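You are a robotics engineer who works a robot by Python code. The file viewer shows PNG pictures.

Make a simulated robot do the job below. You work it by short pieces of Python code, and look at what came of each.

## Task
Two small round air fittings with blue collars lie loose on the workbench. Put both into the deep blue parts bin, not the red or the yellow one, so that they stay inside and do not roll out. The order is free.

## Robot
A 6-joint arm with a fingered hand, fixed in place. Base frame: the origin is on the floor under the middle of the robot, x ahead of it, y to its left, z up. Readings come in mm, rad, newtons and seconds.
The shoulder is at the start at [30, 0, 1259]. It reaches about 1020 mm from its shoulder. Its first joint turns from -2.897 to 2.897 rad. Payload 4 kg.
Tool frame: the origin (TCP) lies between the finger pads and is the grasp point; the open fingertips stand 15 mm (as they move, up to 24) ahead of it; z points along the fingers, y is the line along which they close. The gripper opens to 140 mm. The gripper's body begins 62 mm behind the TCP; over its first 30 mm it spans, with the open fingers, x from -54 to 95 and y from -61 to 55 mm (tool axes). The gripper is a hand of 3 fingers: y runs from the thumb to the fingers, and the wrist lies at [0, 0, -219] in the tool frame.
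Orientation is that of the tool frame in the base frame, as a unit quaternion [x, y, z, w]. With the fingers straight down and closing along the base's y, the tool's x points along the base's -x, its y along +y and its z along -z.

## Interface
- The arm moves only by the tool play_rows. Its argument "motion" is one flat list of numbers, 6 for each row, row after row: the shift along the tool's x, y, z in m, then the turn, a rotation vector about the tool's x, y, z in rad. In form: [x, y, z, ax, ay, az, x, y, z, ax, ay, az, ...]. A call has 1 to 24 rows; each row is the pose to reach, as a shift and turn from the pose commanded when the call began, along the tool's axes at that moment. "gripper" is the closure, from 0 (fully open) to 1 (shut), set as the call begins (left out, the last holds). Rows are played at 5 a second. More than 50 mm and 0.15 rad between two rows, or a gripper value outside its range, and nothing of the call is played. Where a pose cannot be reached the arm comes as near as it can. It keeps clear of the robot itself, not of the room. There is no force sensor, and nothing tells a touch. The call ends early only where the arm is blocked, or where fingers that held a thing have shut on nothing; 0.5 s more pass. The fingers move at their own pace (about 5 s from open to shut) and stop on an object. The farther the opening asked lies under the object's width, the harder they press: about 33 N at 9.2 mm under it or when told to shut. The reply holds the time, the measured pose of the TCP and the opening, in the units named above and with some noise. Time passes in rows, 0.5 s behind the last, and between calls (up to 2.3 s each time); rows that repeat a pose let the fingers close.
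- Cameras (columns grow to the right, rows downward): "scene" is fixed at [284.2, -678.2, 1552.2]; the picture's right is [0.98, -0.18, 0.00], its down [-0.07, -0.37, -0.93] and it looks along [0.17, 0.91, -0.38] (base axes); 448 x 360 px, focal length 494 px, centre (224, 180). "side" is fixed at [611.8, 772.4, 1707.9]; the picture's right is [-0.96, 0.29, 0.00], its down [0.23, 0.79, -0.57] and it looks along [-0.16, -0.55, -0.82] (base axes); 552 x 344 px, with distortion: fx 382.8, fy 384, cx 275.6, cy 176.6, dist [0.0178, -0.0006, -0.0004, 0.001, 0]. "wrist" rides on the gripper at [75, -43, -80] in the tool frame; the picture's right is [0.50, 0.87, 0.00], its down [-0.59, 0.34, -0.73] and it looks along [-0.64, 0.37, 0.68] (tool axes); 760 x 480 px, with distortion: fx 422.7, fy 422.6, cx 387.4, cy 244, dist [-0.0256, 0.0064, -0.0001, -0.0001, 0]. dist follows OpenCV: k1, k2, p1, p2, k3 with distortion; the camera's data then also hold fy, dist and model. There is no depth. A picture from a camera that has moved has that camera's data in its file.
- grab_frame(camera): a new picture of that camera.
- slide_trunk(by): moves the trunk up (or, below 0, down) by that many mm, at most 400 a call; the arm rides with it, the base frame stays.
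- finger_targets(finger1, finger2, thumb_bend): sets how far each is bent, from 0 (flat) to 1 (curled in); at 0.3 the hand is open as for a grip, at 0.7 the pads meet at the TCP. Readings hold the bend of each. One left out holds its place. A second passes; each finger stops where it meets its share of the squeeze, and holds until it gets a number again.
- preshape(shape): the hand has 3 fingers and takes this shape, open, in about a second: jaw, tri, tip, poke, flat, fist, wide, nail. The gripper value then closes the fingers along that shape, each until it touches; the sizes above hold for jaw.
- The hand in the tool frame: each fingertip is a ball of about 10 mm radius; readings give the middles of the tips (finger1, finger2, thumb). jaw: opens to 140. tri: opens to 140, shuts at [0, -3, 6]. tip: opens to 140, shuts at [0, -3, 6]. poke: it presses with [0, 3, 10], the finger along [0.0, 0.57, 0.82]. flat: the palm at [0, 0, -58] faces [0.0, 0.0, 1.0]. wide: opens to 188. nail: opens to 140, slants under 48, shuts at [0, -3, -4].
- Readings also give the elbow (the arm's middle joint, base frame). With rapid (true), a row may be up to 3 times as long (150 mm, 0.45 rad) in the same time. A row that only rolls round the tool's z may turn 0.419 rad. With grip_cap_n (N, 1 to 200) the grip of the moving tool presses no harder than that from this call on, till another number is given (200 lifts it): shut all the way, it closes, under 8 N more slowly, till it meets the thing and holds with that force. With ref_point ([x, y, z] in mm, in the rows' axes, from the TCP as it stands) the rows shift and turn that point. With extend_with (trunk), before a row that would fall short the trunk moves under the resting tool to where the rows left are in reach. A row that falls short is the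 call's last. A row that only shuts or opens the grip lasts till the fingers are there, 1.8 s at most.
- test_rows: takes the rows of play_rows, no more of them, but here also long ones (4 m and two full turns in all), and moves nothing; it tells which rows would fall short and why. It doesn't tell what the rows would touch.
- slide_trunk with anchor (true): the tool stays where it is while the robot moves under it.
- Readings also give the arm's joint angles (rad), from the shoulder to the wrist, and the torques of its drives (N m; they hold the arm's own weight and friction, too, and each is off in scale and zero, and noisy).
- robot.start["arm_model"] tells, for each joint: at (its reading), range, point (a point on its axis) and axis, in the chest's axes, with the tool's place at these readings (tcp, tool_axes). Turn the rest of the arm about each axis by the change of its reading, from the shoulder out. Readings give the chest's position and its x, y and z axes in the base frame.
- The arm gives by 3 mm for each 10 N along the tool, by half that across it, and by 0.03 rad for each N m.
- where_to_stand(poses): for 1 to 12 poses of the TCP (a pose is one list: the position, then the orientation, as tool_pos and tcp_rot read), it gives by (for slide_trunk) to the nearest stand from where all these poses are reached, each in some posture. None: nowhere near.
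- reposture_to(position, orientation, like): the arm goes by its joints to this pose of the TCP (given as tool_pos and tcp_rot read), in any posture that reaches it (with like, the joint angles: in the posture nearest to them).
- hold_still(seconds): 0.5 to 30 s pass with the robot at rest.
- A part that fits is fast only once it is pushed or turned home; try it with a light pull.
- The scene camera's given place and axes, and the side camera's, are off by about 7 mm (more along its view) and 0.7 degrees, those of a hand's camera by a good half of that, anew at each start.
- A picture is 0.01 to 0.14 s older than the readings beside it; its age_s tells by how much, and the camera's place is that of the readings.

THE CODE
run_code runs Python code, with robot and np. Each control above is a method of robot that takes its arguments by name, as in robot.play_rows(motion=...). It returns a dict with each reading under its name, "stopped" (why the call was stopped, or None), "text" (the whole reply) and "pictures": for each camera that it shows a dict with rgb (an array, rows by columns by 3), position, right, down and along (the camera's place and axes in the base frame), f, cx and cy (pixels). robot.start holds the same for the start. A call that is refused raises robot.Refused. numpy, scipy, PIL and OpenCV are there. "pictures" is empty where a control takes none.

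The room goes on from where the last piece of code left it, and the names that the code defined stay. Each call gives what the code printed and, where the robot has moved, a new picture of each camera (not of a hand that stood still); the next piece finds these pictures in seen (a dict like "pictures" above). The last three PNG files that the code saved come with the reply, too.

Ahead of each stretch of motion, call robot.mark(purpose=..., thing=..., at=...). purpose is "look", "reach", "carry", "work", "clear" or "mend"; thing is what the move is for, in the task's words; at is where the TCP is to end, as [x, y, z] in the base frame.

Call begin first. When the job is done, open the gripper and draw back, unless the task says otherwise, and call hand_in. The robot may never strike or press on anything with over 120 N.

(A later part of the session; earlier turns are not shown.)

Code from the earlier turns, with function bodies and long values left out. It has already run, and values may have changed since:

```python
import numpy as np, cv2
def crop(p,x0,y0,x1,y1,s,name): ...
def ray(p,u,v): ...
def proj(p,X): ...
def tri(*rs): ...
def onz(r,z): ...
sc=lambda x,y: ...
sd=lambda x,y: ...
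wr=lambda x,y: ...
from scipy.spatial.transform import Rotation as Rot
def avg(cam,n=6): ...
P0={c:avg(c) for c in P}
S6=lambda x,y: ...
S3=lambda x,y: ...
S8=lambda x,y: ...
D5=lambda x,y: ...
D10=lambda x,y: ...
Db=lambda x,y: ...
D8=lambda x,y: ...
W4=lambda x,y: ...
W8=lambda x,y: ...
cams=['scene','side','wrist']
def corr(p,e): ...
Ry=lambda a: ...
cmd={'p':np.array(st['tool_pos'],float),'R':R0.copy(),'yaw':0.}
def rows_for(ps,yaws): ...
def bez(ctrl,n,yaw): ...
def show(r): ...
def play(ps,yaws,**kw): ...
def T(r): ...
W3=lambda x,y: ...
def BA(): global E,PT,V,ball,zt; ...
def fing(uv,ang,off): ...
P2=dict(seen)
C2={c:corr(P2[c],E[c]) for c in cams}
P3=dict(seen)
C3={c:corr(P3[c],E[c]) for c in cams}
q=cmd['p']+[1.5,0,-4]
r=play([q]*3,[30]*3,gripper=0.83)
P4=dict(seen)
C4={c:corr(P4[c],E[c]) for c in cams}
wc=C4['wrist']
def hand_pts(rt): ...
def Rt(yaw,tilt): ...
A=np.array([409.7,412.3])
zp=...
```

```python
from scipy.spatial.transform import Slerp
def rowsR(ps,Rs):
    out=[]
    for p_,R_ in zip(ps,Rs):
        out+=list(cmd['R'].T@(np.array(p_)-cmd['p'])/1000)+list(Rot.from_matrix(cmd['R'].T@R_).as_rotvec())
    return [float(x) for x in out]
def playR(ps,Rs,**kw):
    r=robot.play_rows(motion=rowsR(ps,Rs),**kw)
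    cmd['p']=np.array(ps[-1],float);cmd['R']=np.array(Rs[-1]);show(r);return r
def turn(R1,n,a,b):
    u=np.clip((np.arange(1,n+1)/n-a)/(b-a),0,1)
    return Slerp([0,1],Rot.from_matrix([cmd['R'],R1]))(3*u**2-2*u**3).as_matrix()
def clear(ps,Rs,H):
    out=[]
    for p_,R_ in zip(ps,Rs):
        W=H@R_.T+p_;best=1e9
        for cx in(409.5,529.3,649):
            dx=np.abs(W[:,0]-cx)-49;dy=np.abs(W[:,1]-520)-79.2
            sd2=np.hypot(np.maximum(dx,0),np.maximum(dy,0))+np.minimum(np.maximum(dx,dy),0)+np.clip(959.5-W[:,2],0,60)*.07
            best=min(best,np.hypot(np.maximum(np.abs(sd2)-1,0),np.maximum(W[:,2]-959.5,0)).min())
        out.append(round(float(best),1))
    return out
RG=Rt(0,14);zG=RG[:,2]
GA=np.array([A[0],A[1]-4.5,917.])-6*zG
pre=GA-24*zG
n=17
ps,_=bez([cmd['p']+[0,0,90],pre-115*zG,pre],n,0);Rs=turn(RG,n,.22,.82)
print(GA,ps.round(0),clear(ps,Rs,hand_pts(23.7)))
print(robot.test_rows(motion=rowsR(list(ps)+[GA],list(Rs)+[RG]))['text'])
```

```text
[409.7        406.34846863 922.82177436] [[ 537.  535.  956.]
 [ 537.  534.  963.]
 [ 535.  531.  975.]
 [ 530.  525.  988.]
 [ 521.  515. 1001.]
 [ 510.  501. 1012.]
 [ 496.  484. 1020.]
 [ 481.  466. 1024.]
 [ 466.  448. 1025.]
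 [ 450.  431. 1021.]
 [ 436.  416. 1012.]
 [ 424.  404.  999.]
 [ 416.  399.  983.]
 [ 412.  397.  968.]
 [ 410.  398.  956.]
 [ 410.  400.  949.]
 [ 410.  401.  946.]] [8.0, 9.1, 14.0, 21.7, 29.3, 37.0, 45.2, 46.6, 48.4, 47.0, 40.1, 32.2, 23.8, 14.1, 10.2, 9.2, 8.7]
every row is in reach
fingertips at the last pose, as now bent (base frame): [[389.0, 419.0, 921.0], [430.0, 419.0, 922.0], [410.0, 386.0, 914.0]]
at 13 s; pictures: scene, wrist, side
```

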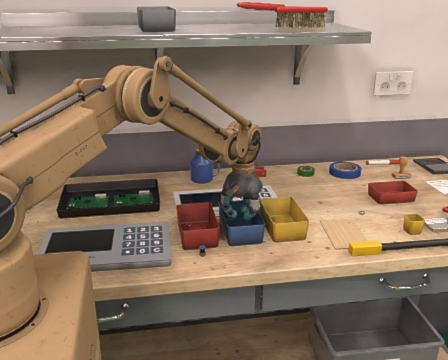

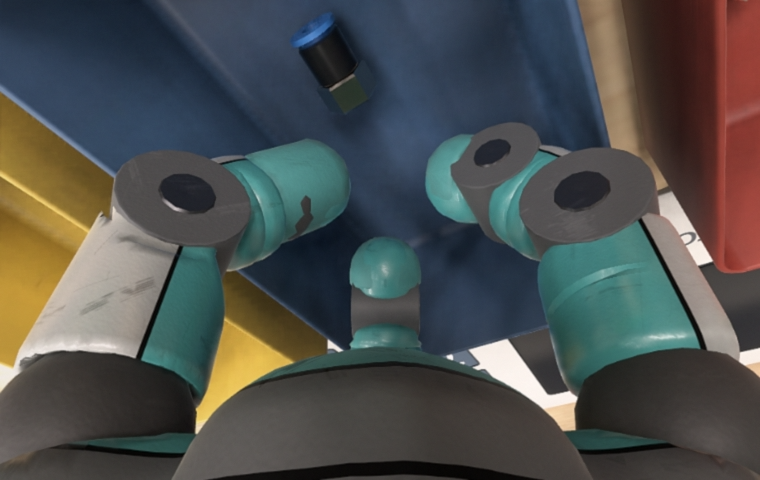

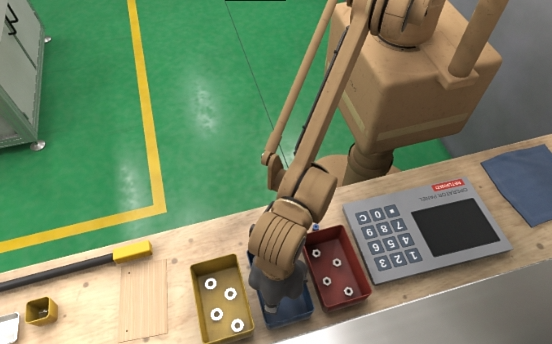

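```python
robot.mark(purpose='reach',thing='second air fitting with blue collar',at=[float(x) for x in GA])
r=playR(ps,Rs,gripper=0.805)
```

```text
{'stopped': None, 'clock': 17.2, 'tool_pos': [408.8, 401.1, 944.9], 'tcp_rot': [0.002, 0.993, 0.12, 0.001], 'width': 27.0, 'bend': [0.62, 0.62, 0.62], 'fingertips': [[20.2, 11.5, 5.7], [-21.6, 10.7, 6.1], [-0.4, -23.9, 6.0]], 'joint angles': [-0.742, 0.944, 0.0, 2.779, 0.178, 1.407, -0.84], 'joint torques': [-0.48, -21.31, 0.51, -5.15, 0.26, -0.29, -0.3]}
at 17 s; pictures: scene, wrist, side
```

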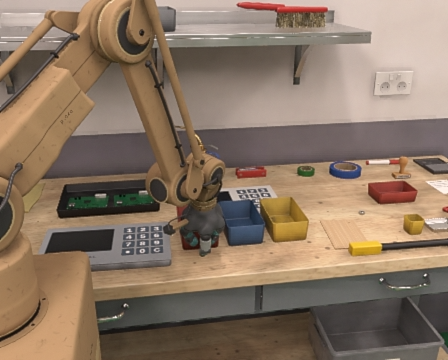

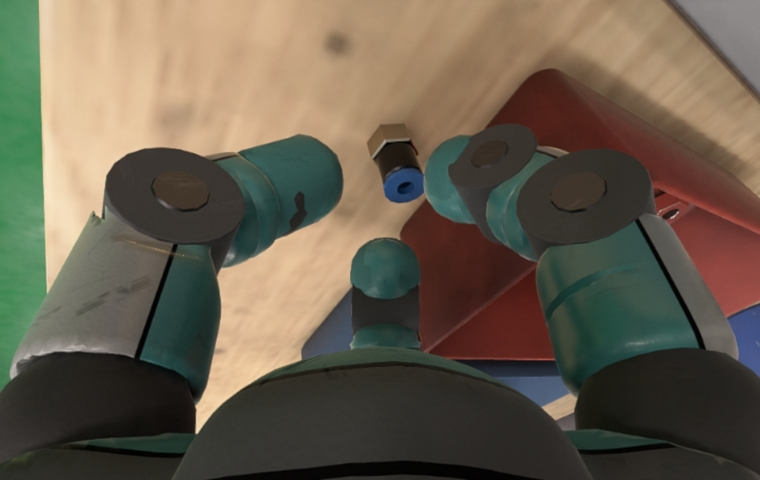

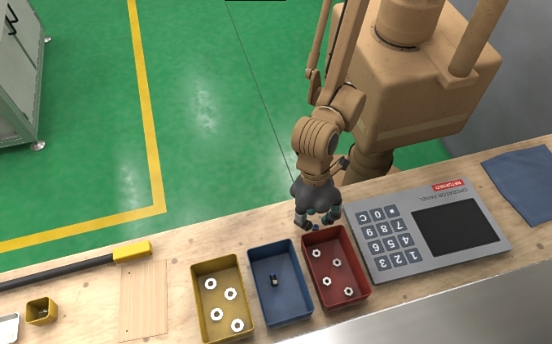

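```python
P5=dict(seen);C5={c:corr(P5[c],E[c]) for c in cams}
p,R=T(r)
crop(P5['wrist'],350,110,450,220,8,'a.png')
crop(P5['side'],280,190,360,255,12,'b.png')
rw=ray(C5['wrist'],404.7,187.7)
for z in(921,922,923):
    X=onz(rw,z);print(X,(R.T@(X-p)).round(1))
print(tri(rw,ray(C2['side'],285+433/14,205+301/14)))
print('k7',tri(ray(C5['wrist'],336,43),ray(V['side0'],*D10(850,322)[1:])),tri(ray(C5['wrist'],336,43),ray(V['wrist1'],613,.5)),onz(ray(C5['wrist'],336,43),900))
print('rim',[onz(ray(C5['wrist'],*uv),959.5) for uv in[(430,352),(535,266)]],'foot',[onz(ray(C5['wrist'],*uv),899.5) for uv in[(402,230),(520,88)]])
print(cmd['p'])
```

```text
[411.5 415.  921. ] [-2.6  7.8 26.5]
[410.7 414.2 922. ] [-1.8  7.3 25.4]
[409.9 413.4 923. ] [-1.   6.7 24.2]
(array([409.7, 412.9, 923.5]), [np.float64(0.2), np.float64(0.2)])
k7 (array([385.9, 381.2, 899.4]), [np.float64(0.2), np.float64(0.2)]) (array([386.3, 382. , 898.4]), [np.float64(0.3), np.float64(0.3)]) [385.4 381.1 900. ]
rim [array([451.5, 440.9, 959.5]), array([395.7, 438.5, 959.5])] foot [array([452.5, 446. , 899.5]), array([374.1, 445.1, 899.5])]
[409.7        400.54234313 946.10887179]
at 17 s; pictures: a.png, b.png
```

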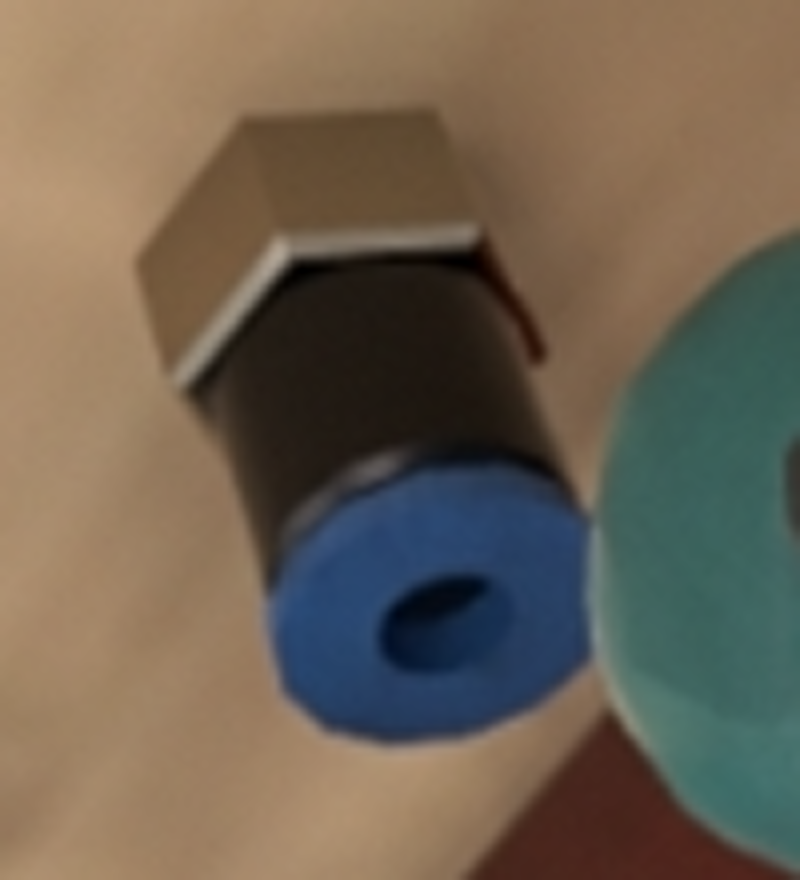

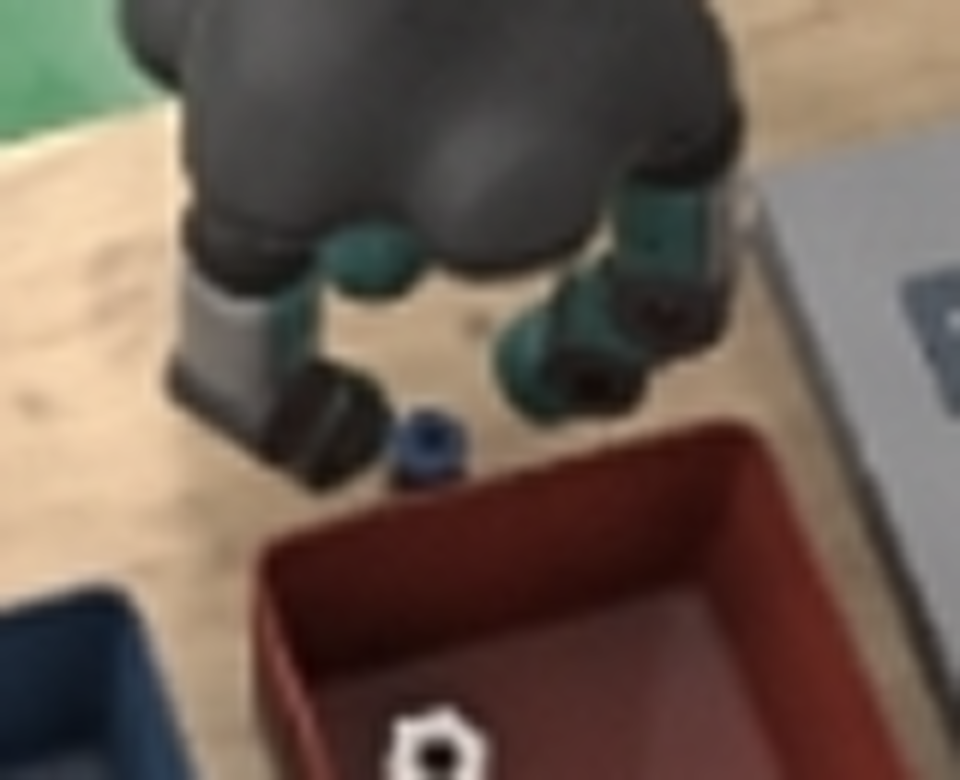

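```python
GA2=GA+[0.2,0.6,-0.2]
ps,_=bez([GA2],4,0)
r=playR(ps,[RG]*4)
p,R=T(r);print((np.array(r['fingertips'])@R.T+p).round(1))
```

```text
{'stopped': None, 'clock': 18.3, 'tool_pos': [411.3, 406.0, 924.2], 'tcp_rot': [0.002, 0.993, 0.12, 0.001], 'width': 27.2, 'bend': [0.62, 0.62, 0.62], 'fingertips': [[20.2, 11.5, 5.7], [-21.6, 10.7, 6.1], [-0.4, -23.9, 6.0]], 'joint angles': [-0.75, 1.009, 0.0, 2.806, 0.176, 1.405, -0.833], 'joint torques': [-0.22, -21.45, 0.26, -4.68, 0.33, -0.23, -0.31]}
[[391.2 418.6 921.4]
 [433.  417.8 920.9]
 [411.6 384.2 912.7]]
at 18 s; pictures: scene, wrist, side
```

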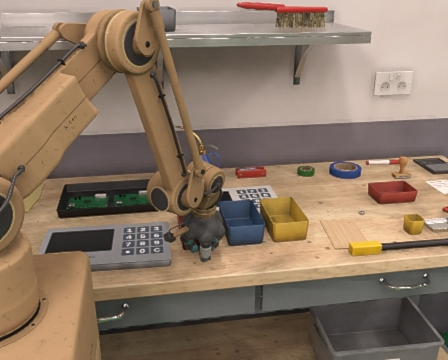

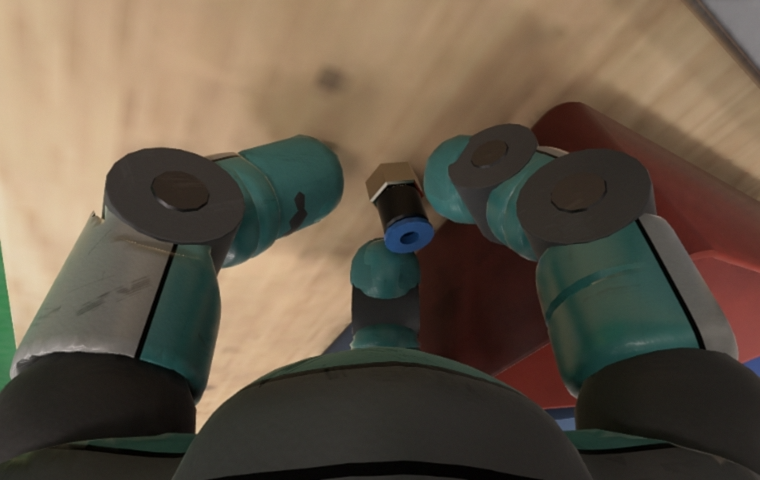

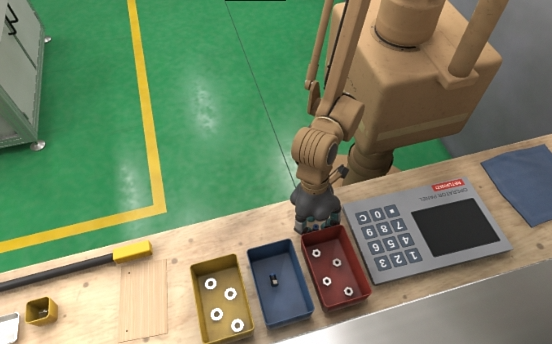

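```python
P6=dict(seen);C6={c:corr(P6[c],E[c]) for c in cams}
rw6=ray(C6['wrist'],409.3,237.7)
for z in(922,923):
    X=onz(rw6,z);print(X,(R.T@(X-p)).round(1))
print('k7',onz(ray(C6['wrist'],329,78),899.5),'foot',onz(ray(C6['wrist'],540,118),899.5))
crop(P6['side'],280,190,360,255,12,'b.png')
```

```text
[409.8 413.1 922. ] [1.5 6.4 3.8]
[408.8 412.2 923. ] [2.5 5.7 2.6]
k7 [384.6 379.8 899.5] foot [371.9 443.1 899.5]
at 18 s; pictures: b.png
```

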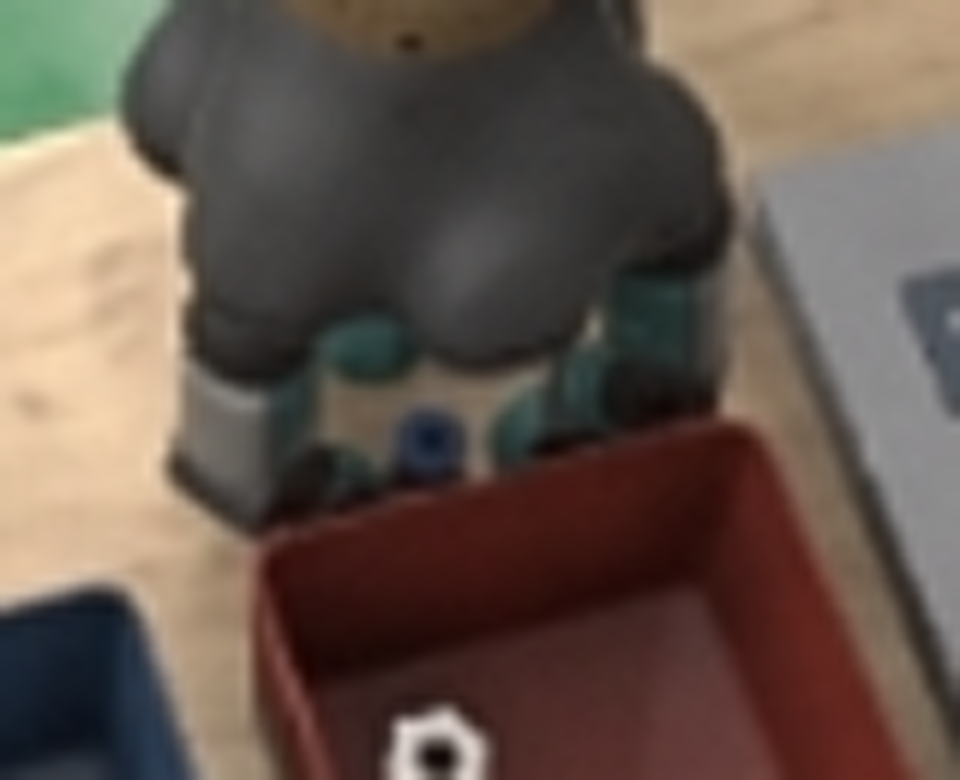

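```python
q1=cmd['p']+[-1.6,0.5,-3];q2=cmd['p']+[-1.8,0.9,-3.8]
r=playR([q1,q2,q2,q2],[RG]*4,gripper=1.0,grip_cap_n=12)
p,R=T(r);print((np.array(r['fingertips'])@R.T+p).round(1))
```

```text
{'stopped': None, 'clock': 19.6, 'tool_pos': [408.5, 407.0, 920.6], 'tcp_rot': [0.001, 0.993, 0.12, 0.0], 'width': 8.6, 'bend': [0.6, 0.6, 0.73], 'fingertips': [[15.1, 9.4, 9.0], [-16.0, 8.7, 8.8], [0.8, -11.1, 6.1]], 'joint angles': [-0.754, 1.014, 0.0, 2.812, 0.175, 1.405, -0.829], 'joint torques': [-1.35, -20.81, 0.39, -4.28, 0.39, -0.43, -0.31]}
[[393.4 418.3 914.1]
 [424.5 417.5 914.1]
 [407.7 397.7 912. ]]
at 20 s; pictures: scene, wrist, side
```

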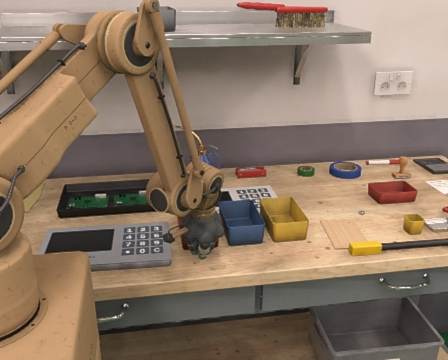

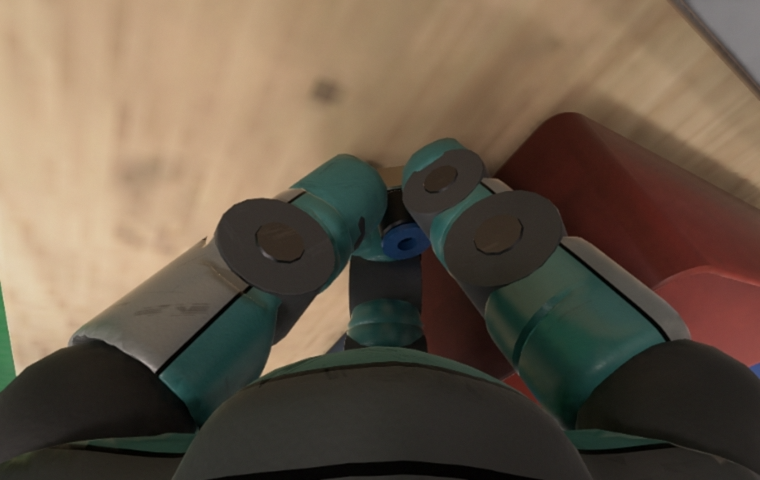

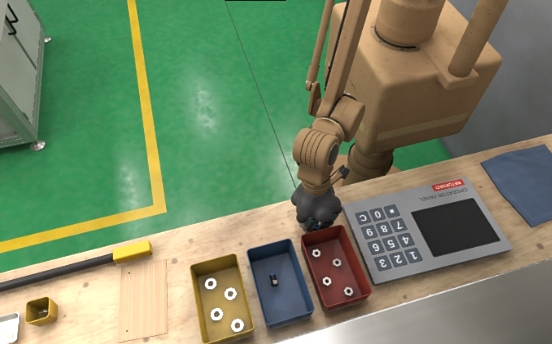

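```python
tgt=[537,545,954];n=19
ps,_=bez([cmd['p']-130*zG,[545,370,1000],[537,545,1070],tgt],n,0);Rs=turn(Ry(30),n,.28,.85)
cl=clear(ps,Rs,np.vstack([hand_pts(17.5),[[0,0,25]]]))
print(ps.round(0),cl)
assert min(cl[3:])>4
robot.mark(purpose='carry',thing='second air fitting into the deep blue parts bin',at=tgt)
r=playR(ps,Rs)
```

```text
[[ 408.  407.  921.]
 [ 408.  405.  929.]
 [ 410.  402.  940.]
 [ 413.  399.  955.]
 [ 421.  395.  971.]
 [ 433.  393.  988.]
 [ 452.  395. 1002.]
 [ 472.  404. 1012.]
 [ 491.  419. 1019.]
 [ 507.  439. 1022.]
 [ 520.  461. 1023.]
 [ 528.  484. 1021.]
 [ 533.  506. 1014.]
 [ 536.  524. 1004.]
 [ 537.  536.  990.]
 [ 537.  542.  976.]
 [ 537.  544.  964.]
 [ 537.  545.  957.]
 [ 537.  545.  954.]] [0.7, 2.0, 5.5, 12.7, 19.7, 31.8, 41.8, 42.3, 38.1, 38.0, 44.7, 49.7, 48.6, 37.9, 25.4, 15.7, 11.9, 9.3, 7.0]
{'stopped': None, 'clock': 24.0, 'tool_pos': [537.6, 544.9, 956.0], 'tcp_rot': [-0.257, 0.966, 0.0, -0.002], 'width': 10.3, 'bend': [0.61, 0.67, 0.68], 'fingertips': [[15.1, 9.4, 9.0], [-13.0, 7.4, 8.0], [0.5, -9.7, 4.5]], 'joint angles': [-0.82, 1.339, 0.0, 2.098, 0.003, 1.573, -1.271], 'joint torques': [-0.56, -29.62, 0.35, -9.58, 0.11, -0.05, -0.3]}
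at 24 s; pictures: scene, wrist, side
```

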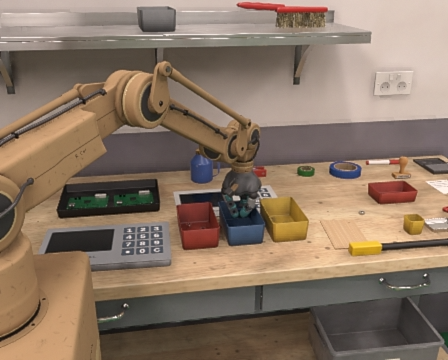

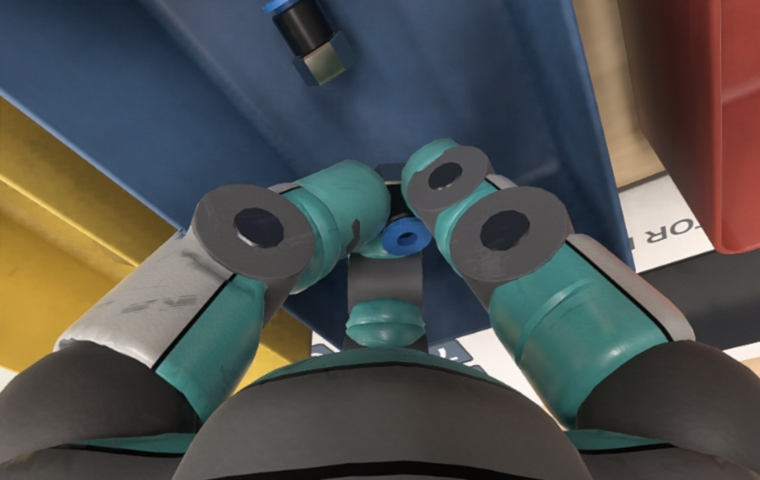

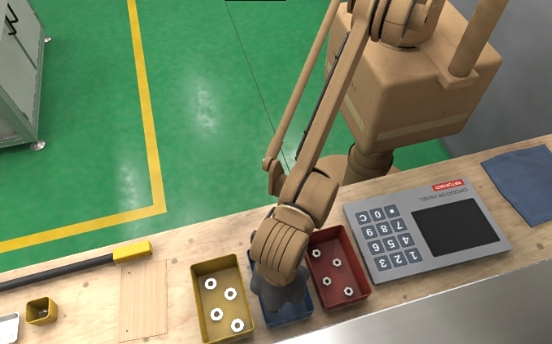

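```python
q=cmd['p']+[0.5,0,-1]
robot.mark(purpose='clear',thing='second air fitting in the deep blue parts bin',at=[float(x) for x in q])
r=playR([q]*3,[Ry(30)]*3,gripper=0.83)
```

```text
{'stopped': None, 'clock': 25.1, 'tool_pos': [537.7, 543.8, 952.9], 'tcp_rot': [-0.257, 0.966, 0.0, -0.002], 'width': 27.9, 'bend': [0.67, 0.69, 0.63], 'fingertips': [[22.2, 12.8, 4.6], [-19.9, 12.2, 3.9], [0.2, -20.2, 4.2]], 'joint angles': [-0.82, 1.342, 0.0, 2.1, 0.003, 1.573, -1.271], 'joint torques': [-1.05, -29.77, 0.31, -9.53, 0.13, -0.03, -0.28]}
at 25 s; pictures: scene, wrist, side
```

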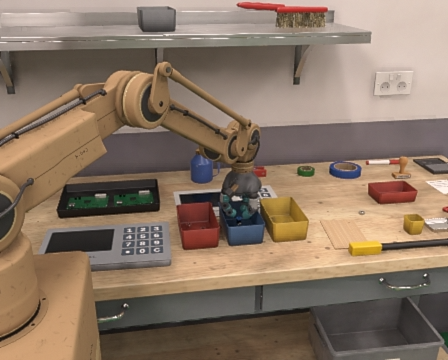

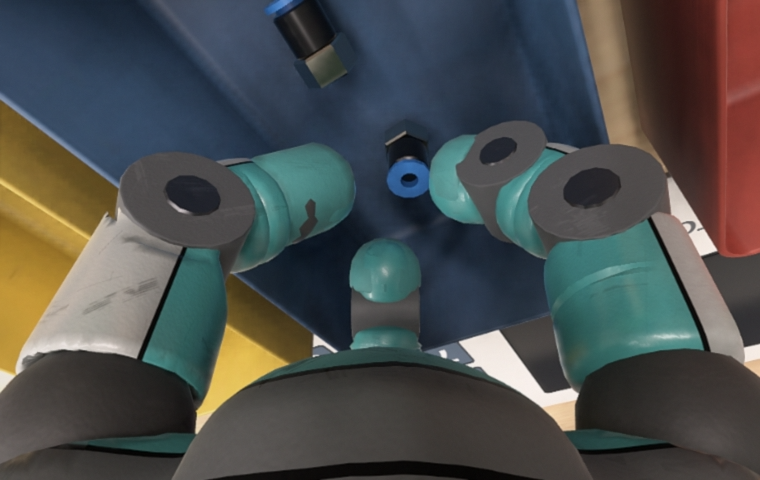

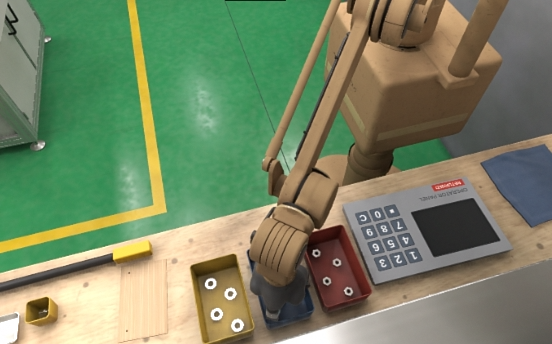

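```python
tgt=[537,380,1130]
c=np.array([cmd['p'],cmd['p']+[0,0,165],tgt]);n=14
u=np.arange(1,n+1)/n;t=(0.45*(3*u**2-2*u**3)+0.55*np.sin(u*np.pi/2)*(1-np.exp(-u*n*.9)))[:,None];t[-1]=1
ps=(1-t)**2*c[0]+2*t*(1-t)*c[1]+t**2*c[2]
robot.mark(purpose='clear',thing='deep blue parts bin',at=tgt)
r=playR(ps,[Ry(30)]*n,gripper=0.0)
F={c_:robot.grab_frame(camera=c_)['pictures'][c_] for c_ in('side','scene')}
crop(np.vstack([P0['side']['rgb'][190:344],F['side']['rgb'][190:344]]),170,0,420,308,4,'a.png')
crop(np.vstack([P0['scene']['rgb'][170:290],F['scene']['rgb'][170:290]]),130,0,350,240,4,'b.png')
```

```text
{'stopped': None, 'clock': 28.5, 'tool_pos': [536.3, 378.8, 1131.8], 'tcp_rot': [-0.257, 0.966, 0.0, -0.002], 'width': 139.9, 'bend': [0.29, 0.29, 0.3], 'fingertips': [[69.2, 40.1, 5.9], [-70.8, 39.6, 6.4], [-0.2, -80.2, 5.6]], 'joint angles': [-0.641, 0.747, 0.0, 2.122, 0.002, 1.573, -1.45], 'joint torques': [-0.84, -22.66, 0.08, -9.89, 0.03, -0.03, -0.25]}
at 28 s; pictures: scene, wrist, side, a.png, b.png
```

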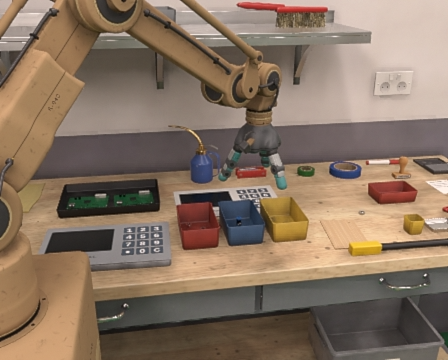

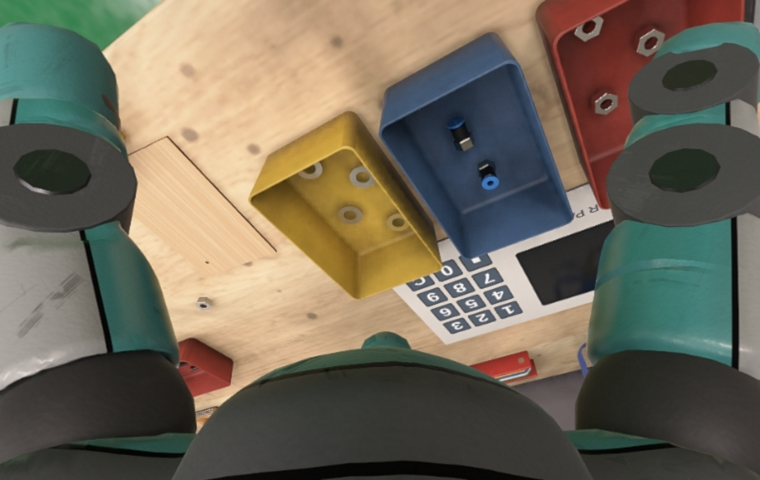

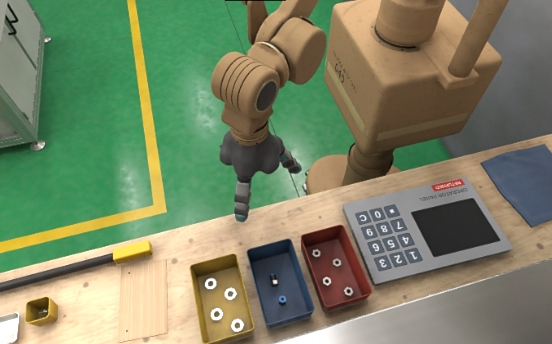

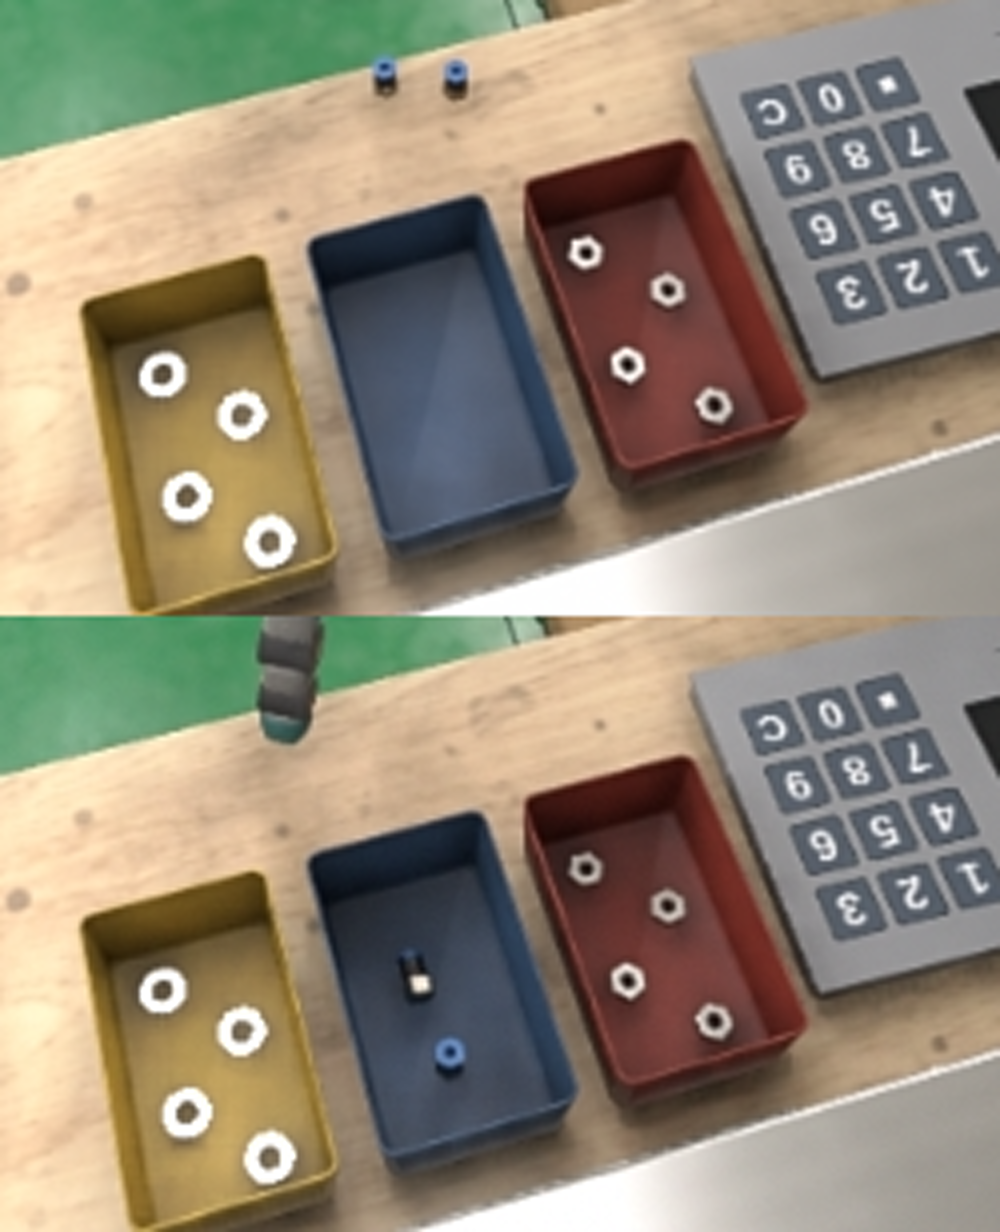

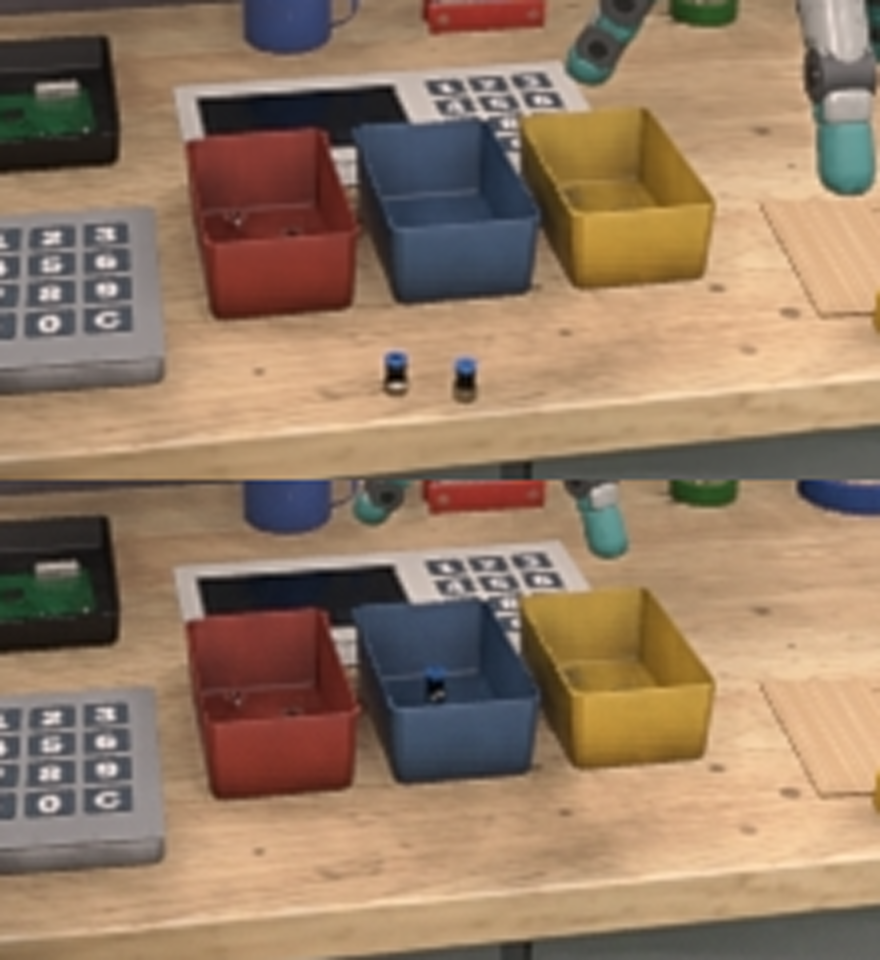

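Request:
hand_in()

```text
Handed in.
```

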